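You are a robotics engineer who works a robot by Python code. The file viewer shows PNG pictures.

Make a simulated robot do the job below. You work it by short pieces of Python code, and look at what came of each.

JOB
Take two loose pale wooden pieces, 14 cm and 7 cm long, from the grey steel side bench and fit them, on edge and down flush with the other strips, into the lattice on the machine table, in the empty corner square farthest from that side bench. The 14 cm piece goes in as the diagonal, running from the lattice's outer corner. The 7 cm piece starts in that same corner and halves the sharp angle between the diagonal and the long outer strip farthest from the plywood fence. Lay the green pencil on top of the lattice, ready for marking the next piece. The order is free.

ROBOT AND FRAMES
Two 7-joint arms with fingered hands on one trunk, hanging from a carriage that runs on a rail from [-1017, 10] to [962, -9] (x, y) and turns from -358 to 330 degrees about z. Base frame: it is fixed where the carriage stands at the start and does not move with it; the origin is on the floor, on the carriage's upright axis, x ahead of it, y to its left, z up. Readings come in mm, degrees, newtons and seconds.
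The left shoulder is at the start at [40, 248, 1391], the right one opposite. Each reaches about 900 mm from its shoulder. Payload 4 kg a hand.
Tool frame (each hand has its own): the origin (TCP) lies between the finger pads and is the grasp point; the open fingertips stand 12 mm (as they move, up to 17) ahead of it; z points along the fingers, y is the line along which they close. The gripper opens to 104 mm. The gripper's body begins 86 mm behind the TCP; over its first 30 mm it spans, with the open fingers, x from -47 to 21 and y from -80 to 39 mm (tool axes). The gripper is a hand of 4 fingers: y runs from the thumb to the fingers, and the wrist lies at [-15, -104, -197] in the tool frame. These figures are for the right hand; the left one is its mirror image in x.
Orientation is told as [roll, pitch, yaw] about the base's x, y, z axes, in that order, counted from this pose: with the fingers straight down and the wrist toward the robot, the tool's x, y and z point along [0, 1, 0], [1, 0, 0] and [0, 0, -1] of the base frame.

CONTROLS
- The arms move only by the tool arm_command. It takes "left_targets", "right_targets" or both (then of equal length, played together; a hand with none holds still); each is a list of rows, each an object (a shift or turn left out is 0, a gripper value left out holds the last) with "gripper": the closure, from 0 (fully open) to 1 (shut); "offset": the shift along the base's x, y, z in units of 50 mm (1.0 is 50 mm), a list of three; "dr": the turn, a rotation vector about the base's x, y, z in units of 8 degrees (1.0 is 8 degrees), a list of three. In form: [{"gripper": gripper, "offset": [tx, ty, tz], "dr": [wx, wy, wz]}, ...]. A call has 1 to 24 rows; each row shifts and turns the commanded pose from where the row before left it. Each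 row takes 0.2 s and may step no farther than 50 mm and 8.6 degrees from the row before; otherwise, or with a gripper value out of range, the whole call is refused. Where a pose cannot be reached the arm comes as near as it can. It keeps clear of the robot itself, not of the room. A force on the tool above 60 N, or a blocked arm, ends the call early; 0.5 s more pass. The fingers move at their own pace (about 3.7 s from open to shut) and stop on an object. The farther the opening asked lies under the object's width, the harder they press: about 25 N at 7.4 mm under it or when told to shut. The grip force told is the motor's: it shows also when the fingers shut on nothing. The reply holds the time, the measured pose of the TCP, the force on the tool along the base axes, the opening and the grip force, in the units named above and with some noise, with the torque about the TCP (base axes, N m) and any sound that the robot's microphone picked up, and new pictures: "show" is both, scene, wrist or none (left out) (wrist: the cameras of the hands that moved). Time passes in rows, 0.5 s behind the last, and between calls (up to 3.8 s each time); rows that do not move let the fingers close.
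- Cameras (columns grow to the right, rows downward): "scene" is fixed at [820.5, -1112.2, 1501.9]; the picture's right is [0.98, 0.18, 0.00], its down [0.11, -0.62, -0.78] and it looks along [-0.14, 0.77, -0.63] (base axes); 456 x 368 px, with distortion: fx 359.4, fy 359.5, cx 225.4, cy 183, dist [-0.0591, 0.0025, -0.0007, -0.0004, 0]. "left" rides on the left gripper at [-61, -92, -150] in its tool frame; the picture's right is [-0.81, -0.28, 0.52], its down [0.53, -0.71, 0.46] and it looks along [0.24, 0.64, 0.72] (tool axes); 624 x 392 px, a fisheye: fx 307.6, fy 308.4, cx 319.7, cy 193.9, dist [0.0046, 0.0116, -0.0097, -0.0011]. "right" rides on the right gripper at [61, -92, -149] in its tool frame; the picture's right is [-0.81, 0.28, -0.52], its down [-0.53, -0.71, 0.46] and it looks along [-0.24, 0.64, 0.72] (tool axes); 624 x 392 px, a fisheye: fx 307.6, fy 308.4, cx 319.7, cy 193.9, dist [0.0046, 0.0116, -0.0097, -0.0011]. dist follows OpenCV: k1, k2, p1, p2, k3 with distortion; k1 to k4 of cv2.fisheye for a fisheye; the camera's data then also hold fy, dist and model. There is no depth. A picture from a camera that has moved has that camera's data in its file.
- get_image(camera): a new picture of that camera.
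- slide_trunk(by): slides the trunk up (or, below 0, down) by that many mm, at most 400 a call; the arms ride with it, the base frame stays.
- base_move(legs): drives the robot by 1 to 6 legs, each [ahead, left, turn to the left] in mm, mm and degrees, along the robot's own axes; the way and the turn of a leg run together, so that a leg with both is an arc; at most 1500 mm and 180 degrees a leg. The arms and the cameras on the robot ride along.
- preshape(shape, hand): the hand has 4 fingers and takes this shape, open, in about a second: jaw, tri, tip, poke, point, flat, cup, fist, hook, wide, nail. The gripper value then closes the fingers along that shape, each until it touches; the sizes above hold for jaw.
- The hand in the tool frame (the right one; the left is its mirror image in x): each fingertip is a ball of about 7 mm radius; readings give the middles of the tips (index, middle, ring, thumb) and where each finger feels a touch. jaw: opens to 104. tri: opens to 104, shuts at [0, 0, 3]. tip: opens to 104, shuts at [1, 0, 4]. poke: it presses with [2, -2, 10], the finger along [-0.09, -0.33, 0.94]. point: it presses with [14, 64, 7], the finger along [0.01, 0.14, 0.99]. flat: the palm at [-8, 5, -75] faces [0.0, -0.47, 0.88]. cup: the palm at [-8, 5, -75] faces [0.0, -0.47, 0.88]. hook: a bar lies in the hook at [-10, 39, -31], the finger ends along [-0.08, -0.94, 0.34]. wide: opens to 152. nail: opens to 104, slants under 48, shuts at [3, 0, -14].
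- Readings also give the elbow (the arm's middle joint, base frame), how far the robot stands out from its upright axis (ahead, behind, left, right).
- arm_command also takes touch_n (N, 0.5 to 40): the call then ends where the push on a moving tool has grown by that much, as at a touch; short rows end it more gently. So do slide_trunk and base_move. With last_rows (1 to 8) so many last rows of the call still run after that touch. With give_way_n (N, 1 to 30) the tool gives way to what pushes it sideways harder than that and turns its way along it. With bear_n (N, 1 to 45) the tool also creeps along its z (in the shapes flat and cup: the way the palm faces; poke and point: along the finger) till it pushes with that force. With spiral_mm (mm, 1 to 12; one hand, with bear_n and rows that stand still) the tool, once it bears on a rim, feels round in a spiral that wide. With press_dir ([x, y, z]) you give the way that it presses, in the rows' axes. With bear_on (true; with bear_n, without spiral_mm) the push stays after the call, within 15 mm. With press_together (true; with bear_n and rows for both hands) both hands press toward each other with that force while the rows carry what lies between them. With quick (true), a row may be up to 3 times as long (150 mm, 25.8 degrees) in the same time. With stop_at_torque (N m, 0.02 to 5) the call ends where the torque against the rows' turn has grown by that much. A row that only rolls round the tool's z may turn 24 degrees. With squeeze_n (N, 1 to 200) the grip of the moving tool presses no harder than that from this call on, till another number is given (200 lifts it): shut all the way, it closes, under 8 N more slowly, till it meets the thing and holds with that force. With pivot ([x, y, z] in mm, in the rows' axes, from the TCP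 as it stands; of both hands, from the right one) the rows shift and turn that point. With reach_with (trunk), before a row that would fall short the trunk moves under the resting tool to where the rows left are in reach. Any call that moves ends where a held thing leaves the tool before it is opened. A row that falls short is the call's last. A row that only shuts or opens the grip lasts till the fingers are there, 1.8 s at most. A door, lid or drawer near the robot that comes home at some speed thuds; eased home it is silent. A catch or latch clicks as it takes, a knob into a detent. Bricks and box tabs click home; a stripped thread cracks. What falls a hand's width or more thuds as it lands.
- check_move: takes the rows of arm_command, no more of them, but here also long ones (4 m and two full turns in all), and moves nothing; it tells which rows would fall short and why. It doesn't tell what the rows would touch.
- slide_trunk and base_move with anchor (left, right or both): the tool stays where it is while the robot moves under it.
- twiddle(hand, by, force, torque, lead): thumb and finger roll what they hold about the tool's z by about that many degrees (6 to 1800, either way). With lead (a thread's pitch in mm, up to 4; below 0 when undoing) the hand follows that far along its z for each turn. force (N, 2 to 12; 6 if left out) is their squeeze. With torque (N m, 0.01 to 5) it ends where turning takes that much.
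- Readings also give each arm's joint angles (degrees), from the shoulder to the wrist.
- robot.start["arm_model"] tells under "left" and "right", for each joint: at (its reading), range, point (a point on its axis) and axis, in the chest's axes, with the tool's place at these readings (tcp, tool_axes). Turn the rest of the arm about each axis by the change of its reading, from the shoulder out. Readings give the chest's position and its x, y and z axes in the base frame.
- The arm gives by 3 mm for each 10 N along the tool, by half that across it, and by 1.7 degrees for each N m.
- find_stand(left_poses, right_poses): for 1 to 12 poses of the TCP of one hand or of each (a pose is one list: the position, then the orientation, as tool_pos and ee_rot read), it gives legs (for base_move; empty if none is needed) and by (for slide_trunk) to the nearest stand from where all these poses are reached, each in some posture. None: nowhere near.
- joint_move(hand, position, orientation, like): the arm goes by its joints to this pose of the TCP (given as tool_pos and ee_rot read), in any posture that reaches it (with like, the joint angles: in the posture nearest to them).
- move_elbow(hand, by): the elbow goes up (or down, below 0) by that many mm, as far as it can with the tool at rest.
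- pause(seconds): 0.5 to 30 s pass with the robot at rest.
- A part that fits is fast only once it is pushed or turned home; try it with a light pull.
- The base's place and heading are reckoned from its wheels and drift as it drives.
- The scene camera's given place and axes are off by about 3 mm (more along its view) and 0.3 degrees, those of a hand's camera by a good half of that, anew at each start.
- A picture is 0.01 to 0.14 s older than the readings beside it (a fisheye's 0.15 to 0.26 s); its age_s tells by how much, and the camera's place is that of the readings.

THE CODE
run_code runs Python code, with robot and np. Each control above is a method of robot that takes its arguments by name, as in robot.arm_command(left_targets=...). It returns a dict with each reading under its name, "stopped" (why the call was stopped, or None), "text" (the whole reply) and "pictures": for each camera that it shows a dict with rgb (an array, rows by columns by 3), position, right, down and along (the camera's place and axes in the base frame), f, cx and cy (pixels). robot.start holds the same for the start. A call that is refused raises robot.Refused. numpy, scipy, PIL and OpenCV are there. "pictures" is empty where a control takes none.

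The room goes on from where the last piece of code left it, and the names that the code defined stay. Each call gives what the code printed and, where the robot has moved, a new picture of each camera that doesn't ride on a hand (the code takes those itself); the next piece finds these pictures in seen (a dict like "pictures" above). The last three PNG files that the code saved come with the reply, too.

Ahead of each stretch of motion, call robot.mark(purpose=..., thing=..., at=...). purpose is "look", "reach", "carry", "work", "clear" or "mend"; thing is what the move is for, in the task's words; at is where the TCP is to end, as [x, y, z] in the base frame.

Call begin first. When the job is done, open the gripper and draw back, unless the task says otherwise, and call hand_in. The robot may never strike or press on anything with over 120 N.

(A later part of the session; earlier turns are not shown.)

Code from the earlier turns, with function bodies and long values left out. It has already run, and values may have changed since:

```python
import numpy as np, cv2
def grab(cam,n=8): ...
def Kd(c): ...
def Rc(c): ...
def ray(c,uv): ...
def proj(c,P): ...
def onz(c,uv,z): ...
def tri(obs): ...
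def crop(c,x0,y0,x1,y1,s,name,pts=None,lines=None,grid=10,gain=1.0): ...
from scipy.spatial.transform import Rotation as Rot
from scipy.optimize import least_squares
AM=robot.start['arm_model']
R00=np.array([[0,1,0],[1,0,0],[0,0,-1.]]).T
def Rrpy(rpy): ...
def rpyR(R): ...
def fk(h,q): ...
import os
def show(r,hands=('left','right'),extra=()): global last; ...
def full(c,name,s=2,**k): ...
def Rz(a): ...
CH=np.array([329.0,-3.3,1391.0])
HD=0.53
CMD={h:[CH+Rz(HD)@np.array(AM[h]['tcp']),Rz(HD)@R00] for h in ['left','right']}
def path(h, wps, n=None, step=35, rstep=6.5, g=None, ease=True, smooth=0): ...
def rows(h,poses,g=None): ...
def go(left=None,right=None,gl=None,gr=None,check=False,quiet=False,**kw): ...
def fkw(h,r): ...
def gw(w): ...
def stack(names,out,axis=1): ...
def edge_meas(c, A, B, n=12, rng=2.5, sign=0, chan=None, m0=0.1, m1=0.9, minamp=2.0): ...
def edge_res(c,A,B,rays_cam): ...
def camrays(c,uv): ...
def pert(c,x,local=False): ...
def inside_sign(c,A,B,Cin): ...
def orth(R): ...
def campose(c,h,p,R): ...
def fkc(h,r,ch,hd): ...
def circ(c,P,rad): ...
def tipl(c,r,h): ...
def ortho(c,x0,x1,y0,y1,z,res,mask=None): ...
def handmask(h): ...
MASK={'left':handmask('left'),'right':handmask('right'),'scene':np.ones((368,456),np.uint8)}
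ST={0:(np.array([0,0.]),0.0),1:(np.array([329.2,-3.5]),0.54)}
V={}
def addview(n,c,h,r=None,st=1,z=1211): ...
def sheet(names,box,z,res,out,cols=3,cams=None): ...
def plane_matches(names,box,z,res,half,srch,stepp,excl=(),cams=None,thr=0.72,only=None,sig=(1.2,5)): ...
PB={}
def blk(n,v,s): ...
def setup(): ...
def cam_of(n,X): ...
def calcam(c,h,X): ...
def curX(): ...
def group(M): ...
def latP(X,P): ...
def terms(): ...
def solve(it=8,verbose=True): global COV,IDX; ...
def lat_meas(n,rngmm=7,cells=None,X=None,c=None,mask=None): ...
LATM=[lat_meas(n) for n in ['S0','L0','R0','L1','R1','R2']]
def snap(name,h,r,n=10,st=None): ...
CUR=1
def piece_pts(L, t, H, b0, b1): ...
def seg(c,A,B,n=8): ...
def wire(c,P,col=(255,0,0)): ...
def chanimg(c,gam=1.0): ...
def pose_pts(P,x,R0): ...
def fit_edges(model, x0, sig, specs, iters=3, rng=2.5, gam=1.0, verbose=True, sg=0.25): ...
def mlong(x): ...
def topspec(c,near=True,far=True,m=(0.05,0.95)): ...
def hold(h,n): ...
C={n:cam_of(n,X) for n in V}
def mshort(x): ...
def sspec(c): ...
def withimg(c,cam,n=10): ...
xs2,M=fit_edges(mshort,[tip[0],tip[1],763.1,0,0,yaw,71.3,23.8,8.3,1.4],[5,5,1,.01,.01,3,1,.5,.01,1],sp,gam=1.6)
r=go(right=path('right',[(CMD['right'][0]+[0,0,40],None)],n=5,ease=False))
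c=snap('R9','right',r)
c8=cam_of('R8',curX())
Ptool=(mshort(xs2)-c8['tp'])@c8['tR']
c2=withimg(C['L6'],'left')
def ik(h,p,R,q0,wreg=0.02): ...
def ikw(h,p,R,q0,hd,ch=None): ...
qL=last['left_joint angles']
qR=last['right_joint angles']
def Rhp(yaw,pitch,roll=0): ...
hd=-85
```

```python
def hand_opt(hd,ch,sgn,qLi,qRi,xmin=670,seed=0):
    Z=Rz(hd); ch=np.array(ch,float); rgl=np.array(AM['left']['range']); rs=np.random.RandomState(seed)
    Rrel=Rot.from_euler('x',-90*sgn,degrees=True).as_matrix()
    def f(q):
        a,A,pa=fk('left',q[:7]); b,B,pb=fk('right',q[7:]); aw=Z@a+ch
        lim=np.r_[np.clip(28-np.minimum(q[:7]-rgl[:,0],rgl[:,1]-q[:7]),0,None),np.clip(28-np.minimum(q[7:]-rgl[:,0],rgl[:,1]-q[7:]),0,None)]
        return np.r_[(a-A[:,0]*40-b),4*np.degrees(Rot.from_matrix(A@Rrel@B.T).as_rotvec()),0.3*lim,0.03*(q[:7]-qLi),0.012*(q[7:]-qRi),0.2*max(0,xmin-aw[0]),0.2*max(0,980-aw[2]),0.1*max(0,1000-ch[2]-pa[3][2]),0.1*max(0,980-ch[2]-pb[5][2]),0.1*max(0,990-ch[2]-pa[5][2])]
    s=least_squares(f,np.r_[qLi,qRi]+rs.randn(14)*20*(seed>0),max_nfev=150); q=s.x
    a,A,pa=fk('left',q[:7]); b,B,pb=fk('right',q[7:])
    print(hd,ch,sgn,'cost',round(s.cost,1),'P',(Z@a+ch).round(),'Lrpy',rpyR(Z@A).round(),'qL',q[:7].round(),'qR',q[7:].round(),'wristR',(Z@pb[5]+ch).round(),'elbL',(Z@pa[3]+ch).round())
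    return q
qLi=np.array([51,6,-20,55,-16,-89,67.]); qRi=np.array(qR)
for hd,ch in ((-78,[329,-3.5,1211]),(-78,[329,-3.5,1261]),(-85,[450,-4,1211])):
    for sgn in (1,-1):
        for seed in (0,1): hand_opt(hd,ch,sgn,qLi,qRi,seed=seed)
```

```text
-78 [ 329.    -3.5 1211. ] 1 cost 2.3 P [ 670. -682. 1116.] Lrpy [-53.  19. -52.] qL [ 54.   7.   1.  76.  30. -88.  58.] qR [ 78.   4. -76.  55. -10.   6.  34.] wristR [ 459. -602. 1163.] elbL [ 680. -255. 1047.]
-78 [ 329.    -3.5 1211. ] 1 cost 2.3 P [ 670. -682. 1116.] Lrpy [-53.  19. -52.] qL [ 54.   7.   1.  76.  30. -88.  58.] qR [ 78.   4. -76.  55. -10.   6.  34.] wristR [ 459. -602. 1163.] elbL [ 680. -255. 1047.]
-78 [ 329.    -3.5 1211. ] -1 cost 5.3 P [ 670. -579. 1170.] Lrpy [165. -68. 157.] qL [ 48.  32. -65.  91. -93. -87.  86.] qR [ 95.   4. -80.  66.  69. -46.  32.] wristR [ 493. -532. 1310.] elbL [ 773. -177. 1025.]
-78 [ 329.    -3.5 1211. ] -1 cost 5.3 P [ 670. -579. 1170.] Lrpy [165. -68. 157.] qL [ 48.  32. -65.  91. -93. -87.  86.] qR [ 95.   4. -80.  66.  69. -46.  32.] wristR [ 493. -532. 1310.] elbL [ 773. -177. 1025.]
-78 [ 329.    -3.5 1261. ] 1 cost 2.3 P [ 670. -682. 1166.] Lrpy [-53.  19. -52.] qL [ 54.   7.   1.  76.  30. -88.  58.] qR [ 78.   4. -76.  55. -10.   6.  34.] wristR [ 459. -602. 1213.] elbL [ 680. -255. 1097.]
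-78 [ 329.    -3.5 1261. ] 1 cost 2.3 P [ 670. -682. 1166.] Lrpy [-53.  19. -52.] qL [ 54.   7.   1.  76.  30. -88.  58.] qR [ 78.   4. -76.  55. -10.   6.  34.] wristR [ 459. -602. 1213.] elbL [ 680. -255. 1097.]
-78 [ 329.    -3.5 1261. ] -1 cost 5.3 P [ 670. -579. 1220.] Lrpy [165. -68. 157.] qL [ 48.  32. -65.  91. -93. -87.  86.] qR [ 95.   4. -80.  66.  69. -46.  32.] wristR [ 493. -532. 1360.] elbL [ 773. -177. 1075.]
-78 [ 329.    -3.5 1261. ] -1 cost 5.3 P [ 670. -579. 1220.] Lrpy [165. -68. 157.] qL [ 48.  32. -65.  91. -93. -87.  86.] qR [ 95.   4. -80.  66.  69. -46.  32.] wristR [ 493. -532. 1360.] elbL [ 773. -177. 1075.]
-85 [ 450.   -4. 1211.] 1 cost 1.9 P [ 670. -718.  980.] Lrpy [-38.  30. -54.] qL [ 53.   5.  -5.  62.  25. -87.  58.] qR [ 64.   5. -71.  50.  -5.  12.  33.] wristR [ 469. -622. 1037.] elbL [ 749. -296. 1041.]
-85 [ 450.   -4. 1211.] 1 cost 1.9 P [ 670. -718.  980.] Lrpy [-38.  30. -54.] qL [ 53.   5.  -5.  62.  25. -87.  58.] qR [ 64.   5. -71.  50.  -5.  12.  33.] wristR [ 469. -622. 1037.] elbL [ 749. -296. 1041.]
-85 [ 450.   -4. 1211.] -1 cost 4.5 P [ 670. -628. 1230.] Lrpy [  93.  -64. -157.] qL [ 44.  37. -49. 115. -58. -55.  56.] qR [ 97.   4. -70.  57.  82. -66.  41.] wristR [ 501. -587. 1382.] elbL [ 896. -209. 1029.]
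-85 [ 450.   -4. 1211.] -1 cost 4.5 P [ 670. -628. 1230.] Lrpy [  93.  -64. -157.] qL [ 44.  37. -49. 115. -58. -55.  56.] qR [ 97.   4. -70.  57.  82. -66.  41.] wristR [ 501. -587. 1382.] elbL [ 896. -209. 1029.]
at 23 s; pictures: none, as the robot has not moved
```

```python
robot.mark(purpose='carry',thing='7 cm wooden piece',at=[800,85,1010])
pr=path('right',[([800,85,1010],Rhp(8,20))],n=9)
r=go(right=pr)
c=snap('R10','right',r); c9=cam_of('R9',curX())
def toolcam(c,h):
    return calcam(campose(V[c]['raw'] if isinstance(c,str) else c,h,np.zeros(3),np.eye(3)),h,curX())
RT0=np.array([[1,0,0],[0,0,-1],[0,1,0.]]).T  # piece local -> right tool frame
def mshortT(x): return pose_pts(piece_pts(72.3,7,23.9,8.45,1.35)-[21,0,11.95],x,RT0)
def fitshortR(n,x0):
    t=toolcam(n,'right')
    sp=[(t,1,2,8,.3,.95,12),(t,7,8,1,.3,.95,12),(t,2,8,1,.2,.8,6),(t,5,4,1,.35,.95,10,[2,0,-2])]
    return fit_edges(mshortT,x0,[3,1,1,3,3,3],sp,gam=1.6)[0],t
xa,t=fitshortR('R9',[3,-.5,-9.5,0,-2,0]); xb,t2=fitshortR('R10',[3,-.5,-9.5,0,-2,0])
crop(t2,210,150,380,310,7,'a.png',gain=1.2,lines=wire(t2,mshortT(xa)))
```

```text
t 25.4 stopped: None
right pos [797.1, 83.8, 1008.2] rot [-0.4, -19.8, 8.3] F [0.0, -0.4, -0.7] T [0.01, -0.01, 0.02] w 18.2 g 4.5
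   tips [[3.4, 15.3, -13.4], [-7.4, -2.7, -56.9], [-25.2, -4.6, -63.5], [2.4, -18.1, -14.4]] q [69.1, 14.5, -82.5, 118.2, 15.2, -98.7, 82.0] elb [673.9, -298.9, 1101.2]
left_touch [[-7.5, 2.8, 5.3], [8.6, 1.9, 4.5], None, [-0.7, -3.8, 3.7]]
right_touch [[0.9, 10.7, -10.1], None, None, [2.5, -12.8, -11.7]]
right joints allow a turn about the tool's z of [20.0, -250.0]
base [329.3, -2.8, 0.5] chest [330.6, -3.7, 1211.8]
right cmd [ 800.   85. 1010.] [  0. -20.   8.] fk [ 796.57   83.16 1008.48] [ -0.33 -19.8    8.33]
fit [ 3.69  0.52 -7.84 -0.18 -2.17 -0.97] 
 +- [0.08 0.44 0.7  0.44 0.92 0.55]
[(1, 2, 12, -0.03), (7, 8, 12, -0.02), (2, 8, 6, -0.0), (5, 4, 10, 0.06)]
fit [ 3.7   0.23 -8.35  0.33 -1.87 -1.19] 
 +- [0.08 0.42 0.67 0.43 0.88 0.53]
[(1, 2, 12, -0.02), (7, 8, 12, -0.02), (2, 8, 6, 0.0), (5, 4, 10, 0.04)]
at 25 s; pictures: scene, a.png
```

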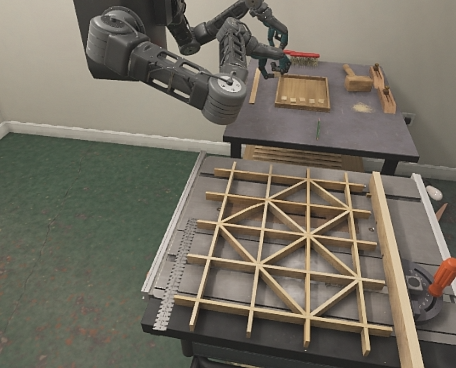

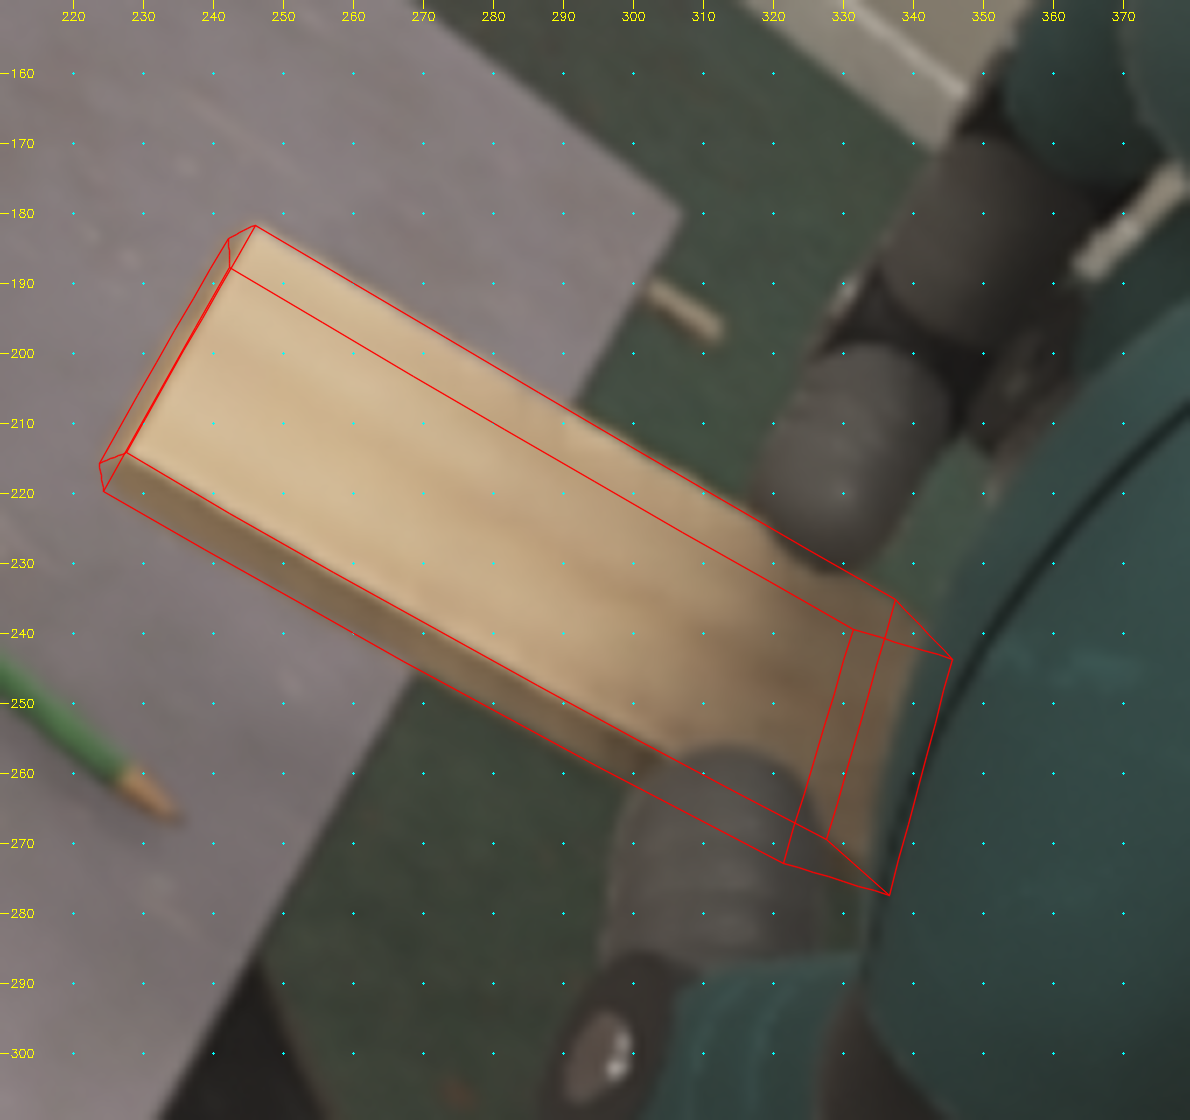

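```python
robot.mark(purpose='carry',thing='14 cm wooden piece',at=[755,-676,878])
r=robot.base_move(legs=[[0,0,-78.5]]); show(r); print(r['chest axes'])
def newstance(r,k):
    global HD,CUR
    ax=np.array(r['chest axes']); hd=np.degrees(np.arctan2(ax[0][1]-ax[1][0],ax[0][0]+ax[1][1]))
    b=np.array(r['robot x, y, heading'][:2])+[-0.1,-0.7]; Z=Rz(hd-HD); nc=np.r_[b,CH[2]]
    for h in CMD: CMD[h]=[nc+Z@(CMD[h][0]-CH),Z@CMD[h][1]]
    CH[:]=nc; HD=hd; ST[k]=(b,hd); CUR=k
newstance(r,2); print(HD,CH)
c=snap('L11','left',r); c2=snap('R11','right',r)
print(CMD['left'][0],c['tp'])
full(c,'a.png');full(c2,'b.png')
```

```text
t 29.1 stopped: None
left pos [847.8, -354.7, 982.8] rot [0.0, 0.1, -79.8] F [-0.7, -0.4, 0.1] T [-0.02, 0.03, 0.03] w 1.0 g 11.9
   tips [[-8.0, 7.4, 5.5], [9.0, 7.1, 4.2], [25.0, -3.5, -65.8], [-0.4, -9.5, 2.9]] q [-5.4, 44.0, 26.0, 125.0, 49.8, -89.6, 7.3] elb [814.0, 43.7, 984.6]
right pos [500.5, -446.7, 1008.5] rot [-0.3, -19.7, -71.1] F [0.2, 0.2, -0.3] T [0.02, 0.0, -0.02] w 18.2 g 4.8
   tips [[3.4, 15.3, -13.4], [-7.4, -2.7, -56.9], [-25.2, -4.6, -63.5], [2.4, -18.1, -14.4]] q [69.1, 14.5, -82.6, 118.1, 15.2, -98.7, 82.1] elb [99.8, -397.6, 1100.6]
left_touch [[-7.9, 3.1, 5.1], [8.8, 2.1, 3.9], None, [-0.3, -4.6, 3.5]]
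right_touch [[1.1, 11.9, -10.8], None, None, [2.2, -12.8, -11.8]]
base [329.6, -2.4, -79.2] chest [330.5, -3.3, 1211.8]
[[0.1933, -0.9811, 0.0001], [0.9811, 0.1933, -0.0002], [0.0002, 0.0001, 1.0]]
-78.85412889231125 [ 329.5   -3.1 1211. ]
[ 846.46 -354.89  980.  ] [ 847.97 -353.76  981.22]
at 29 s; pictures: scene, a.png, b.png
```

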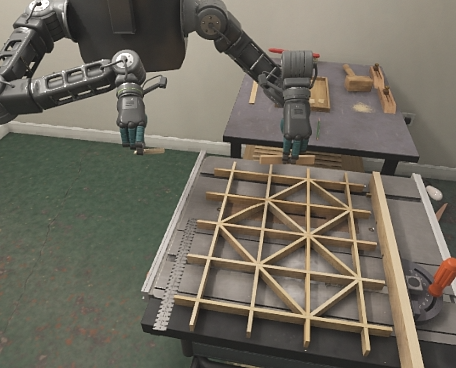

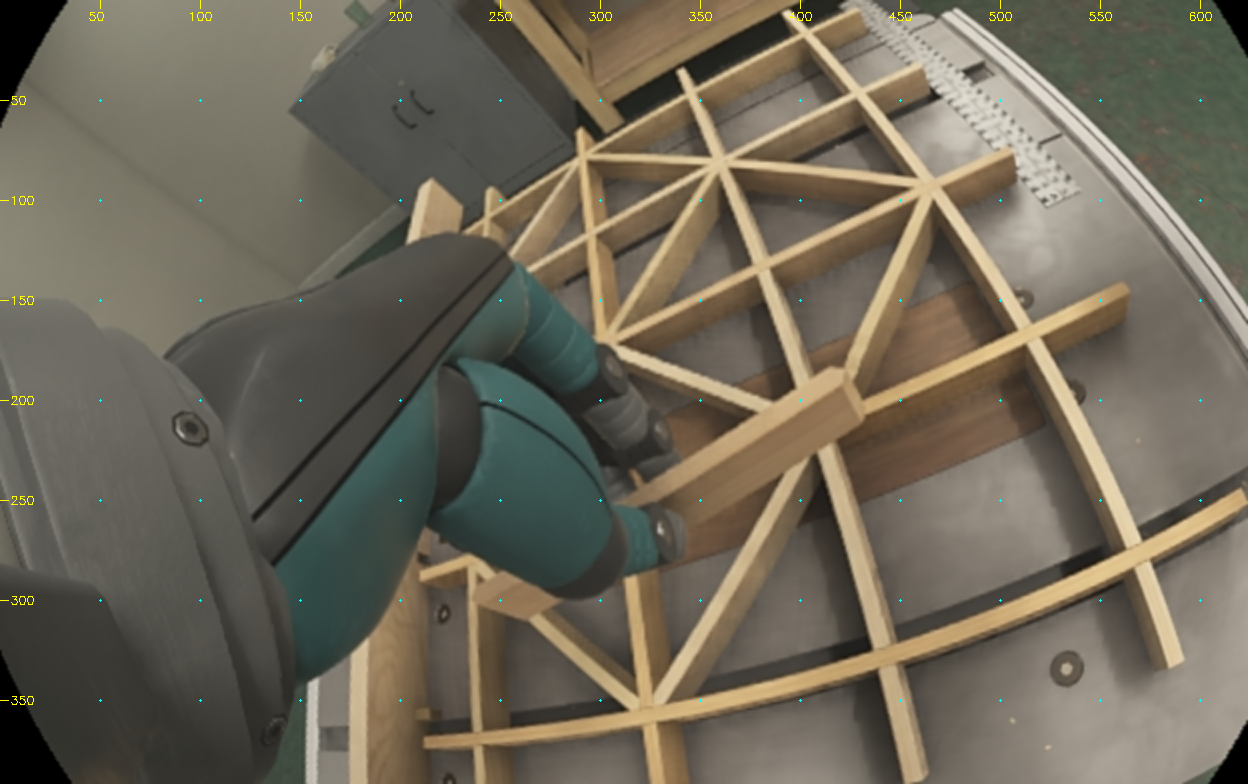

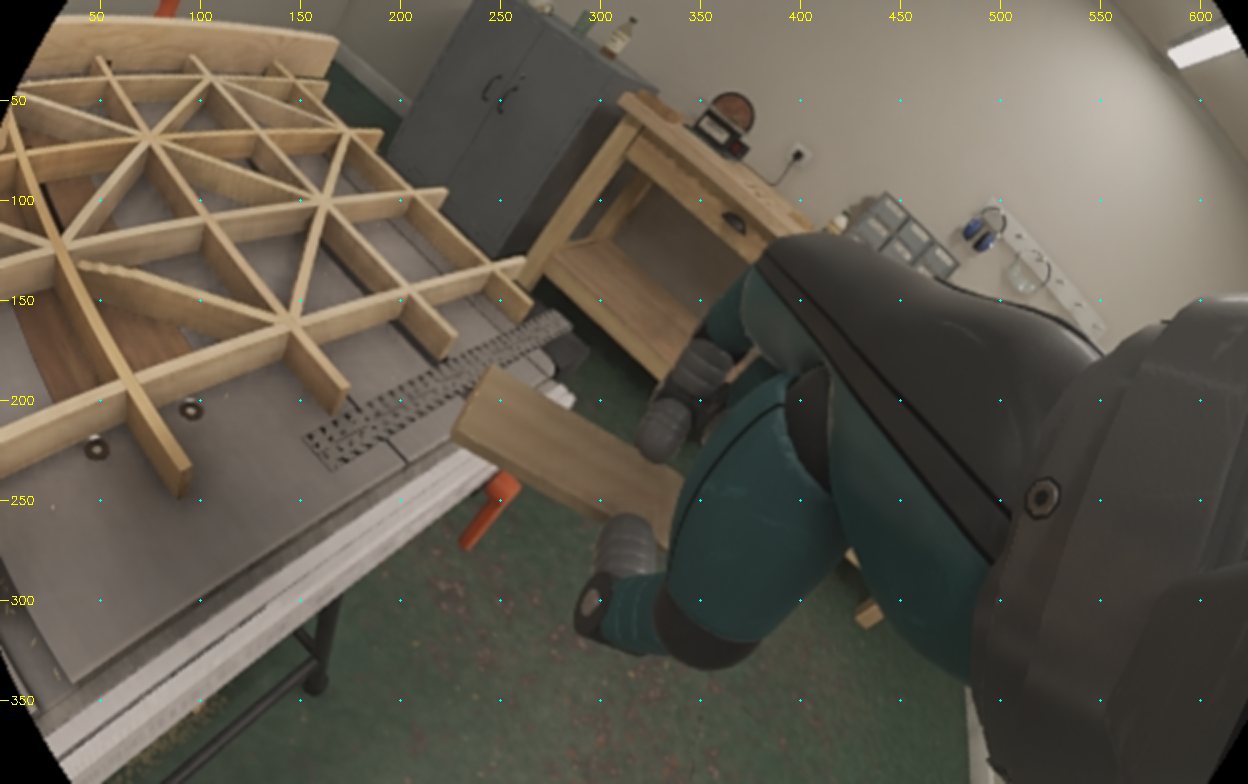

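```python
def mask2(h,polys):
    m=MASK[h].copy()
    for p in polys: cv2.fillPoly(m,[np.array(p,np.int32)],0)
    return m
ML=mask2('left',[[(415,176),(432,180),(440,215),(270,318),(228,305),(230,285)]]); MR=mask2('right',[[(245,175),(350,235),(335,285),(218,225)]])
PB['lat'][1][4]=107; PB['lat'][2][4]=0.15
for it in range(2):
    LATM=[m for m in LATM if m[0] not in ('L11','R11')]+[lat_meas('L11',8 if it==0 else 3,mask=ML),lat_meas('R11',8 if it==0 else 3,mask=MR)]
    res=solve(2,False)
X=curX(); C={n:cam_of(n,X) for n in V}
for k in ['zb','st2','v_L11','v_R11','m_left','m_right','m_scene','lat']: print(k,X[k])
print({k[1]:round(float(np.median(np.abs(v))*.35),2) for k,v in res.items() if k[0]=='lat'})
LT0=np.array([[1,0,0],[0,-1,0],[0,0,-1.]]).T
def mlongT(x): return pose_pts(piece_pts(x[6],7,24,3.5,3.5)-[x[6]/2,0,12],x,LT0)
t=toolcam('L11','left')
crop(t,225,160,450,320,5,'a.png',lines=wire(t,mlongT([-.8,-1.5,5,0,0,1,140.2])),grid=20)
cs=withimg(C['S0'],'scene'); c=C['L11']
crop(cs,250,135,325,180,14,'b.png',lines=wire(cs,mlongT([-.8,-1.5,5,0,0,1,140.2])@c['tR'].T+c['tp']))
```

```text
L11 41 off 2.0868145142651184 width 7.317865368256065
R11 28 off 3.000287139784583 width 7.430744218091102
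L11 43 off 0.0587927559691892 width 7.333742610123622
R11 24 off 0.6910334409022392 width 7.4420355465562285
zb [760.39]
st2 [ 0.69 -1.81  0.22]
v_L11 [ 0.   -0.2   0.23 -0.01 -0.   -0.  ]
v_R11 [-0.    0.2  -0.1   0.    0.02  0.02]
m_left [-0.15 -0.24 -1.07 -0.19  0.16 -0.15]
m_right [ 3.28  0.44 -0.13 -0.1   0.24 -0.19]
m_scene [ 1.66 -0.47 -2.77 -0.19  0.29 -0.16]
lat [ 701.9  -730.27  884.65    0.08  106.76    6.  ]
{'S0': 0.04, 'L0': 0.05, 'R0': 0.06, 'L1': 0.07, 'R1': 0.06, 'R2': 0.18, 'L11': 0.05, 'R11': 0.28}
at 29 s; pictures: a.png, b.png
```

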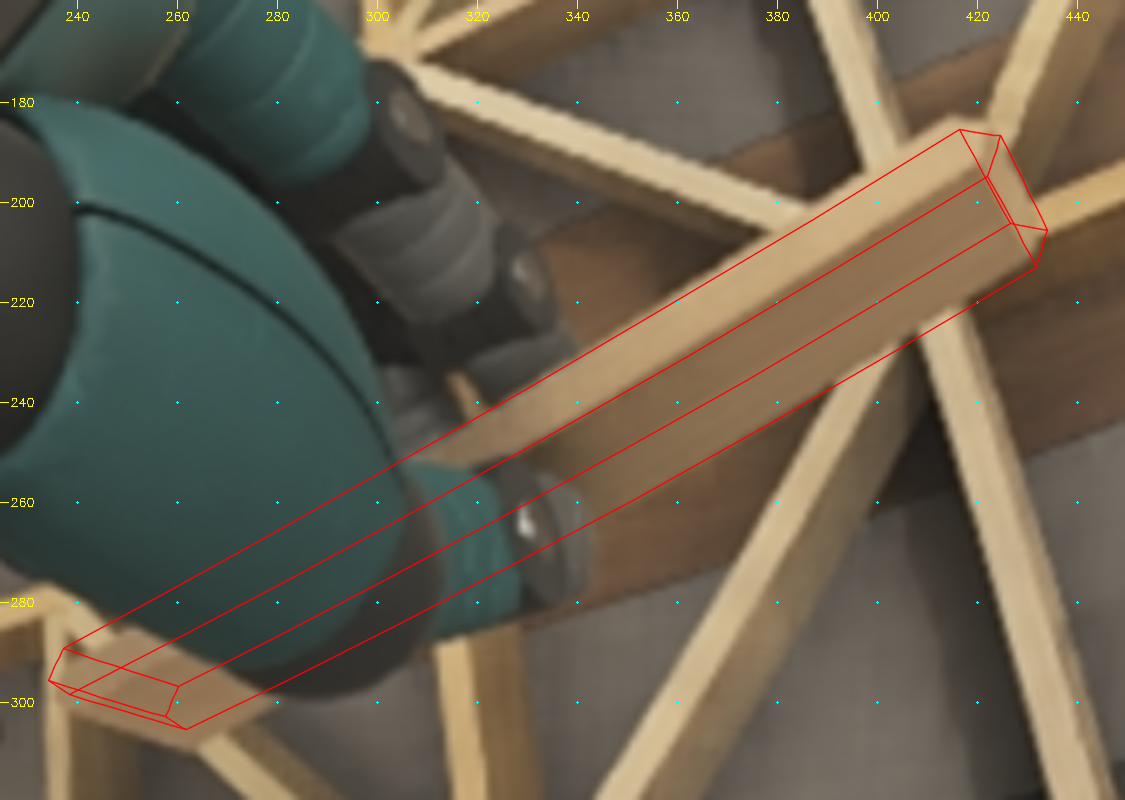

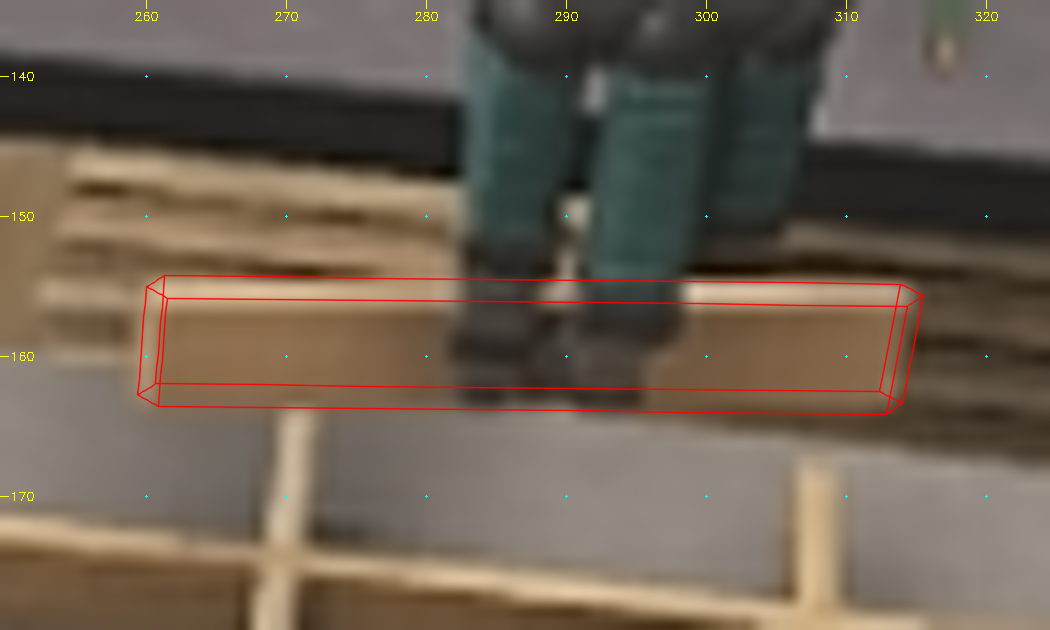

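```python
def tocmd(h,c,p,R):
    return CMD[h][0]+(np.array(p)-c['tp']), R@c['tR'].T@CMD[h][1]
X=curX(); pit=X['lat'][4]; cen=latP(X,[pit/2,pit/2,0]); Rg=Rrpy([0,0,-45+X['lat'][3]])
goal=cen+[0,0,12+12]-Rg@np.array([0,-1,5.])
p,R=tocmd('left',C['L11'],goal,Rg)
pl=path('left',[(p+[8,35,35],R),(p,R)],n=12,smooth=2)
go(pl,check=True)
r=go(pl); r12=r
c=snap('L12','left',r); cs=withimg(C['S0'],'scene'); c2=withimg(C['R11'],'right')
full(c,'a.png');crop(cs,165,215,300,330,9,'b.png');crop(c2,120,40,290,190,7,'c.png')
```

```text
every row is in reach
left fingertips at the last pose, as now bent (base frame): [[753.0, -688.0, 909.0], [765.0, -676.0, 910.0], [768.0, -657.0, 980.0], [747.0, -671.0, 911.0]]
t 31.9 stopped: None
left pos [754.7, -676.3, 914.3] rot [0.0, 0.1, -45.5] F [0.8, -0.4, 0.2] T [-0.02, -0.04, -0.01] w 0.0 g 12.1
   tips [[-8.0, 7.4, 5.5], [7.9, 8.1, 4.4], [25.0, -3.5, -65.8], [-0.4, -9.5, 2.9]] q [52.7, 14.4, -26.0, 60.2, 3.3, -80.3, 46.6] elb [697.8, -246.7, 1040.3]
left_touch [[-8.4, 2.3, 5.8], [8.6, 3.3, 3.4], None, [-0.1, -4.5, 3.1]]
right_touch [[1.7, 11.1, -11.2], None, None, [2.1, -13.3, -12.2]]
left joints allow a turn about the tool's z of [90.0, -40.0]
base [329.6, -2.4, -79.1] chest [330.7, -3.2, 1211.9]
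left cmd [ 752.11 -678.58  912.01] [ -0.03  -0.07 -45.44] fk [ 755.11 -676.12  912.86] [ -0.01   0.16 -45.51]
at 32 s; pictures: scene, a.png, b.png, c.png
```

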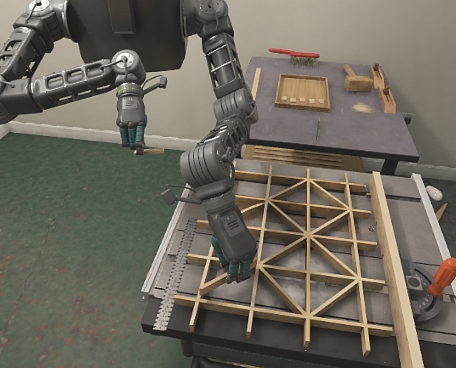

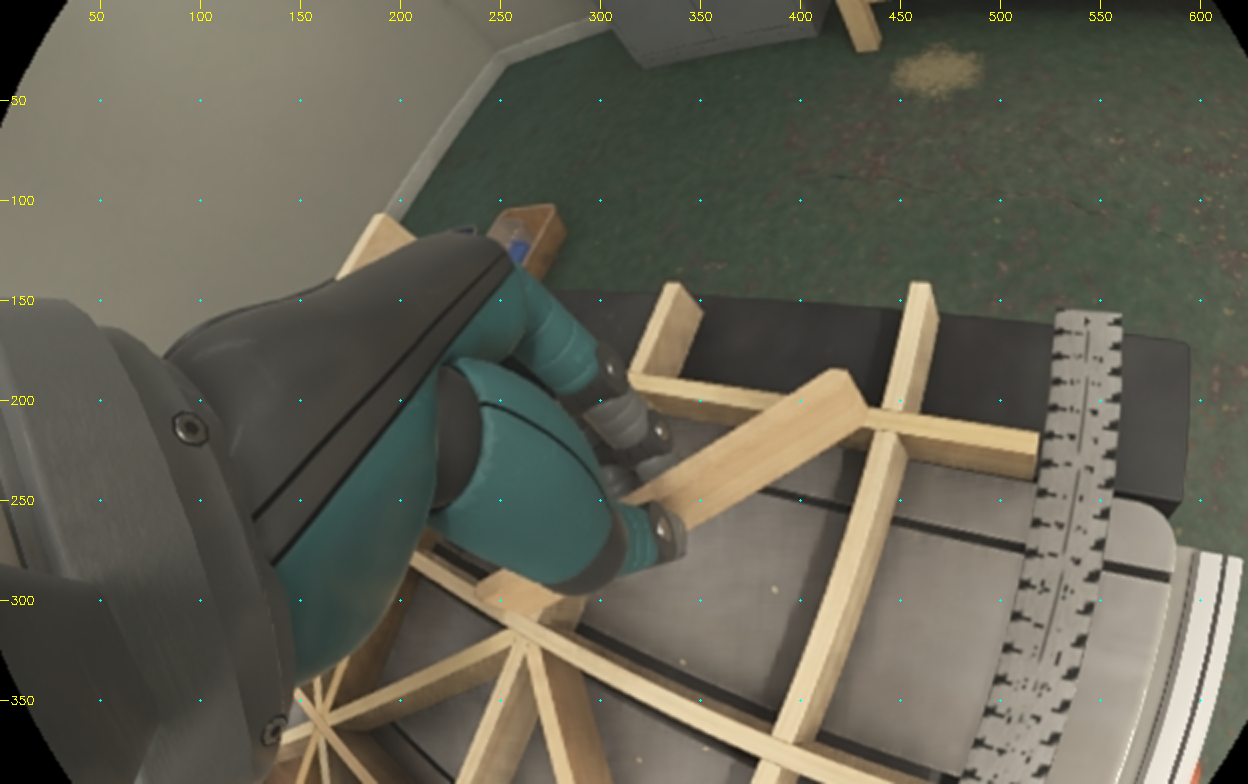

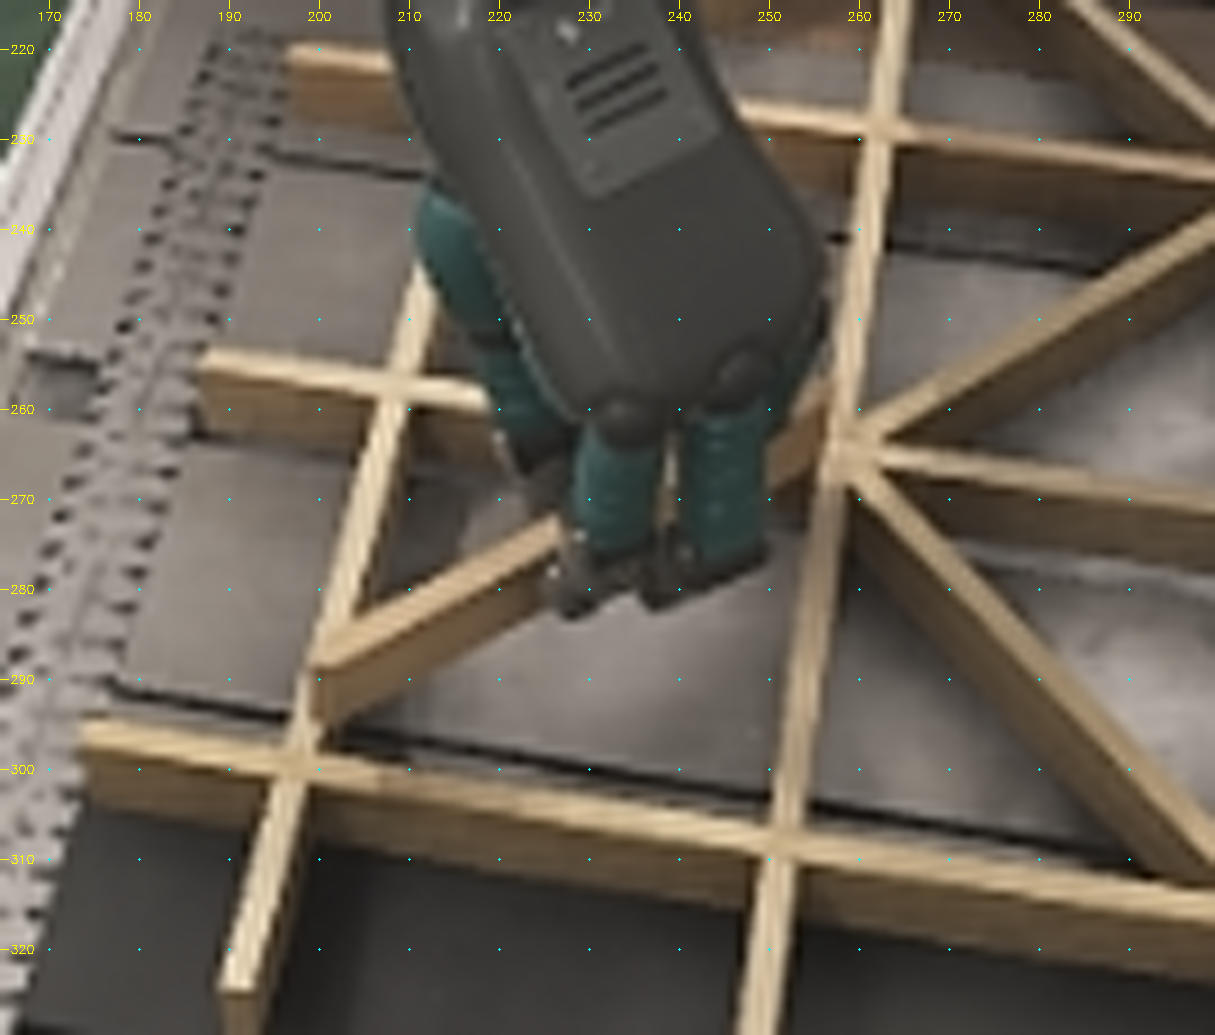

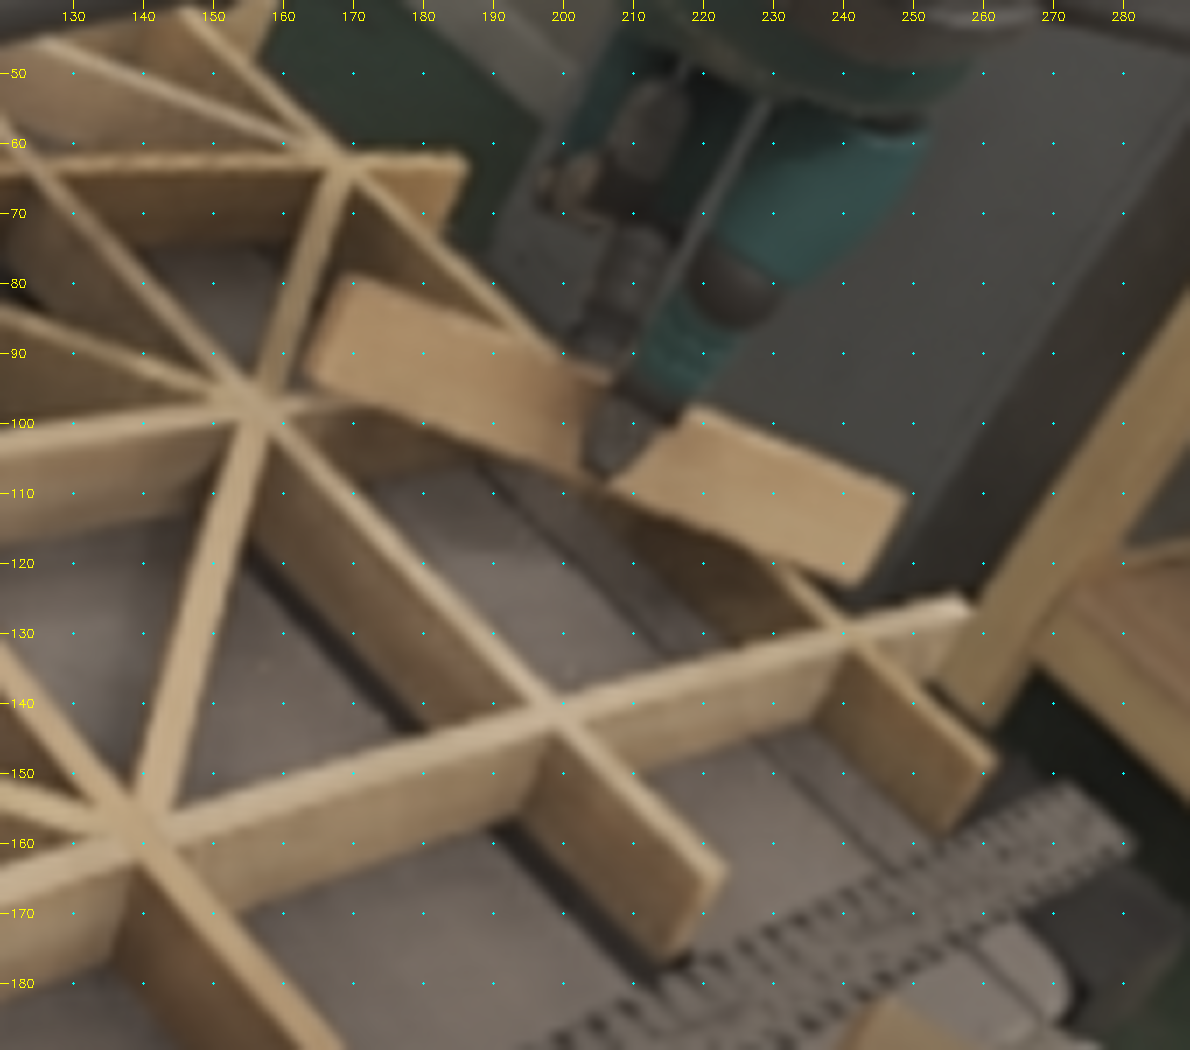

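```python
PIT=107.; TH=7.
LATO=latP(curX(),[pit/2,pit/2,0])-Rz(curX()['lat'][3])@[PIT/2,PIT/2,0]; LATR=Rz(curX()['lat'][3])
def tolat(c):
    o=dict(c); o['position']=(c['position']-LATO)@LATR; o['right'],o['down'],o['along']=Rc(c)@LATR
    if 'tp' in c: o['tp']=(c['tp']-LATO)@LATR; o['tR']=LATR.T@c['tR']
    return o
def latsegs(ni=3,nj=3):
    S=[]
    for ax in (0,1):
        for i in range(ni):
            for (a,b) in [(-45,-10)]+[(j*PIT+16,(j+1)*PIT-16) for j in range(nj-1)]:
                for sd in (-1,1):
                    A=np.zeros(3);B=np.zeros(3);Cc=np.zeros(3); A[ax]=B[ax]=i*PIT+sd*TH/2; A[1-ax]=a;B[1-ax]=b; Cc[ax]=i*PIT; S.append((A,B,Cc))
    return S
def loc(c,mask,ni=3,nj=3,rng=3,gam=1.6,sig=(1.5,1.5,1.5,.15,.15,.15),verbose=True):
    cg=chanimg(c,gam); x=np.zeros(7); S=latsegs(ni,nj)
    for it in range(3):
        cc=pert(cg,x[:6]); M=[]
        for k in range(0,len(S),2):
            pair=[]
            for A,B,Ci in S[k:k+2]:
                if (A-cc['position'])@Rc(cc)[2]<20: continue
                sg=inside_sign(cc,A,B,Ci); uv=edge_meas(cc,A,B,int(np.linalg.norm(B-A)/5),rng if it==0 else 1.2,sg,[.6,.5,-.1],0,1,3)
                if len(uv): uv=uv[mask[uv[:,1].round().astype(int),uv[:,0].round().astype(int)]>0]
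                if len(uv)>1: M.append((A,B,camrays(cc,uv),sg,uv))
        def f(y):
            q=pert(c,y[:6]); return np.r_[np.concatenate([edge_res(q,A,B,v)-sg*y[6] for A,B,v,sg,_ in M])/0.15]
        for _ in range(4):
            w=1/(1+(f(x)/(6 if it==0 and _==0 else 1.5))**2)
            x=least_squares(lambda y:np.r_[f(y)*w*0.6,y[:6]/np.array(sig),y[6]/0.3],x).x
    o=pert(c,x[:6]); rr=f(x)*.15
    if 'tp' in c:
        Rd=Rot.from_rotvec(np.radians(x[3:6])).as_matrix(); o['tR']=Rd@c['tR']; o['tp']=o['position']+Rd@(c['tp']-c['position'])
    o['pts']=np.vstack([m[4] for m in M])[np.abs(rr)<0.4]
    if verbose: print('loc',x,len(rr),'med',np.median(np.abs(rr)).round(3))
    return o
def latwire(c,col=(0,255,0)):
    h=TH/2;q=PIT-h; P=np.array([[h,h,0],[q,h,0],[q,q,0],[h,q,0],[h,h,0]])
    return [(seg(c,P[i],P[i+1],12),col) for i in range(4)]
def polymask(shape,polys,base=None):
    m=np.ones(shape,np.uint8) if base is None else base.copy()
    for p in polys: cv2.fillPoly(m,[np.array(p,np.int32)],0)
    return m
HANDL=[(0,140),(80,165),(215,108),(260,115),(315,175),(342,215),(348,285),(300,303),(255,296),(218,272),(195,320),(155,350),(145,392),(0,392)]
MLc=polymask((392,624),[HANDL,[(415,180),(428,182),(439,213),(270,313),(233,303),(234,286)]])
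MSc=polymask((368,456),[[(160,140),(250,140),(245,225),(259,243),(258,268),(250,280),(226,286),(198,298),(196,287),(221,269),(208,238),(200,205),(160,205)]])
MRc=polymask((392,624),[[(168,75),(195,80),(195,0),(260,0),(252,110),(243,126),(160,95)]],MR)
cl=loc(tolat(c),MLc); csl=loc(tolat(cs),MSc); crl=loc(tolat(c2),MRc)
print(cl['tp'],rpyR(cl['tR']))
R45=Rz(45)
def mlongL(x): return pose_pts(piece_pts(x[6],7,24,3.5,3.5)-[x[6]/2,0,12],np.r_[0,0,0,x[3:6]],np.eye(3))@R45.T+R45@x[:3]+[PIT/2,PIT/2,0]
SAT=[2,0,-2]
sp=[(cl,11,10,7,.14,.42,10),(cl,11,10,7,.02,.07,3),(cl,6,11,7,.3,.7,3),(cl,0,6,1,.3,.9,6),(cl,1,2,7,.08,.42,10,SAT),(cl,8,9,10,.4,.6,2),(cl,10,9,8,.3,.7,3),
    (crl,11,10,1,.02,.3,8),(crl,11,10,1,.7,.98,8),(crl,1,2,7,.15,.35,6),(crl,1,2,7,.55,.88,8),(crl,0,6,1,.15,.85,6),(crl,3,9,1,.15,.85,6),
    (csl,7,8,10,.1,.42,8),(csl,11,10,7,.05,.4,8),(csl,5,4,11,.1,.4,8,SAT)]
xp,M=fit_edges(mlongL,[0,0,24,0,0,0,140.3],[3,3,3,3,2,2,.4],sp,gam=1.6,rng=3.5)
P=mlongL(xp); print('bottom tips',P[0],P[3])
crop(cl,400,170,460,230,10,'t1.png',lines=wire(cl,P)+latwire(cl));crop(cl,230,275,290,335,10,'t2.png',lines=wire(cl,P)+latwire(cl));stack(['t1.png','t2.png'],'a.png');os.remove('t1.png');os.remove('t2.png')
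crop(crl,145,70,265,150,10,'b.png',lines=wire(crl,P)+latwire(crl));crop(cl,140,120,540,392,3,'c.png',pts=cl['pts'],grid=0)
```

```text
loc [-1.62  0.08  1.07  0.24 -0.01 -0.23  0.09] 113 med 0.077
loc [ 0.22 -1.53  0.53  0.07  0.    0.   -0.01] 331 med 0.076
loc [-2.19 -1.24  1.87 -0.02 -0.06 -0.25  0.13] 358 med 0.079
[55.93 54.43 29.34] [  0.18   0.29 -45.47]
fit [  0.6   -0.08  22.97   3.2   -1.2    0.07 138.6 ] 
 +- [0.11 0.1  0.13 0.24 0.16 0.13 0.22]
[(11, 10, 10, -0.09), (11, 10, 3, 0.35), (6, 11, 3, -0.25), (0, 6, 6, -0.17), (1, 2, 10, -0.02), (8, 9, 2, 0.01), (10, 9, 3, -0.23), (11, 10, 7, 0.22), (1, 2, 7, 0.77), (0, 6, 6, 0.9), (3, 9, 6, -0.12), (7, 8, 8, 0.25), (11, 10, 8, 0.13), (5, 4, 6, 0.06)]
bottom tips [4.72 5.49 9.55] [102.64 103.54  12.44]
at 32 s; pictures: a.png, b.png, c.png
```

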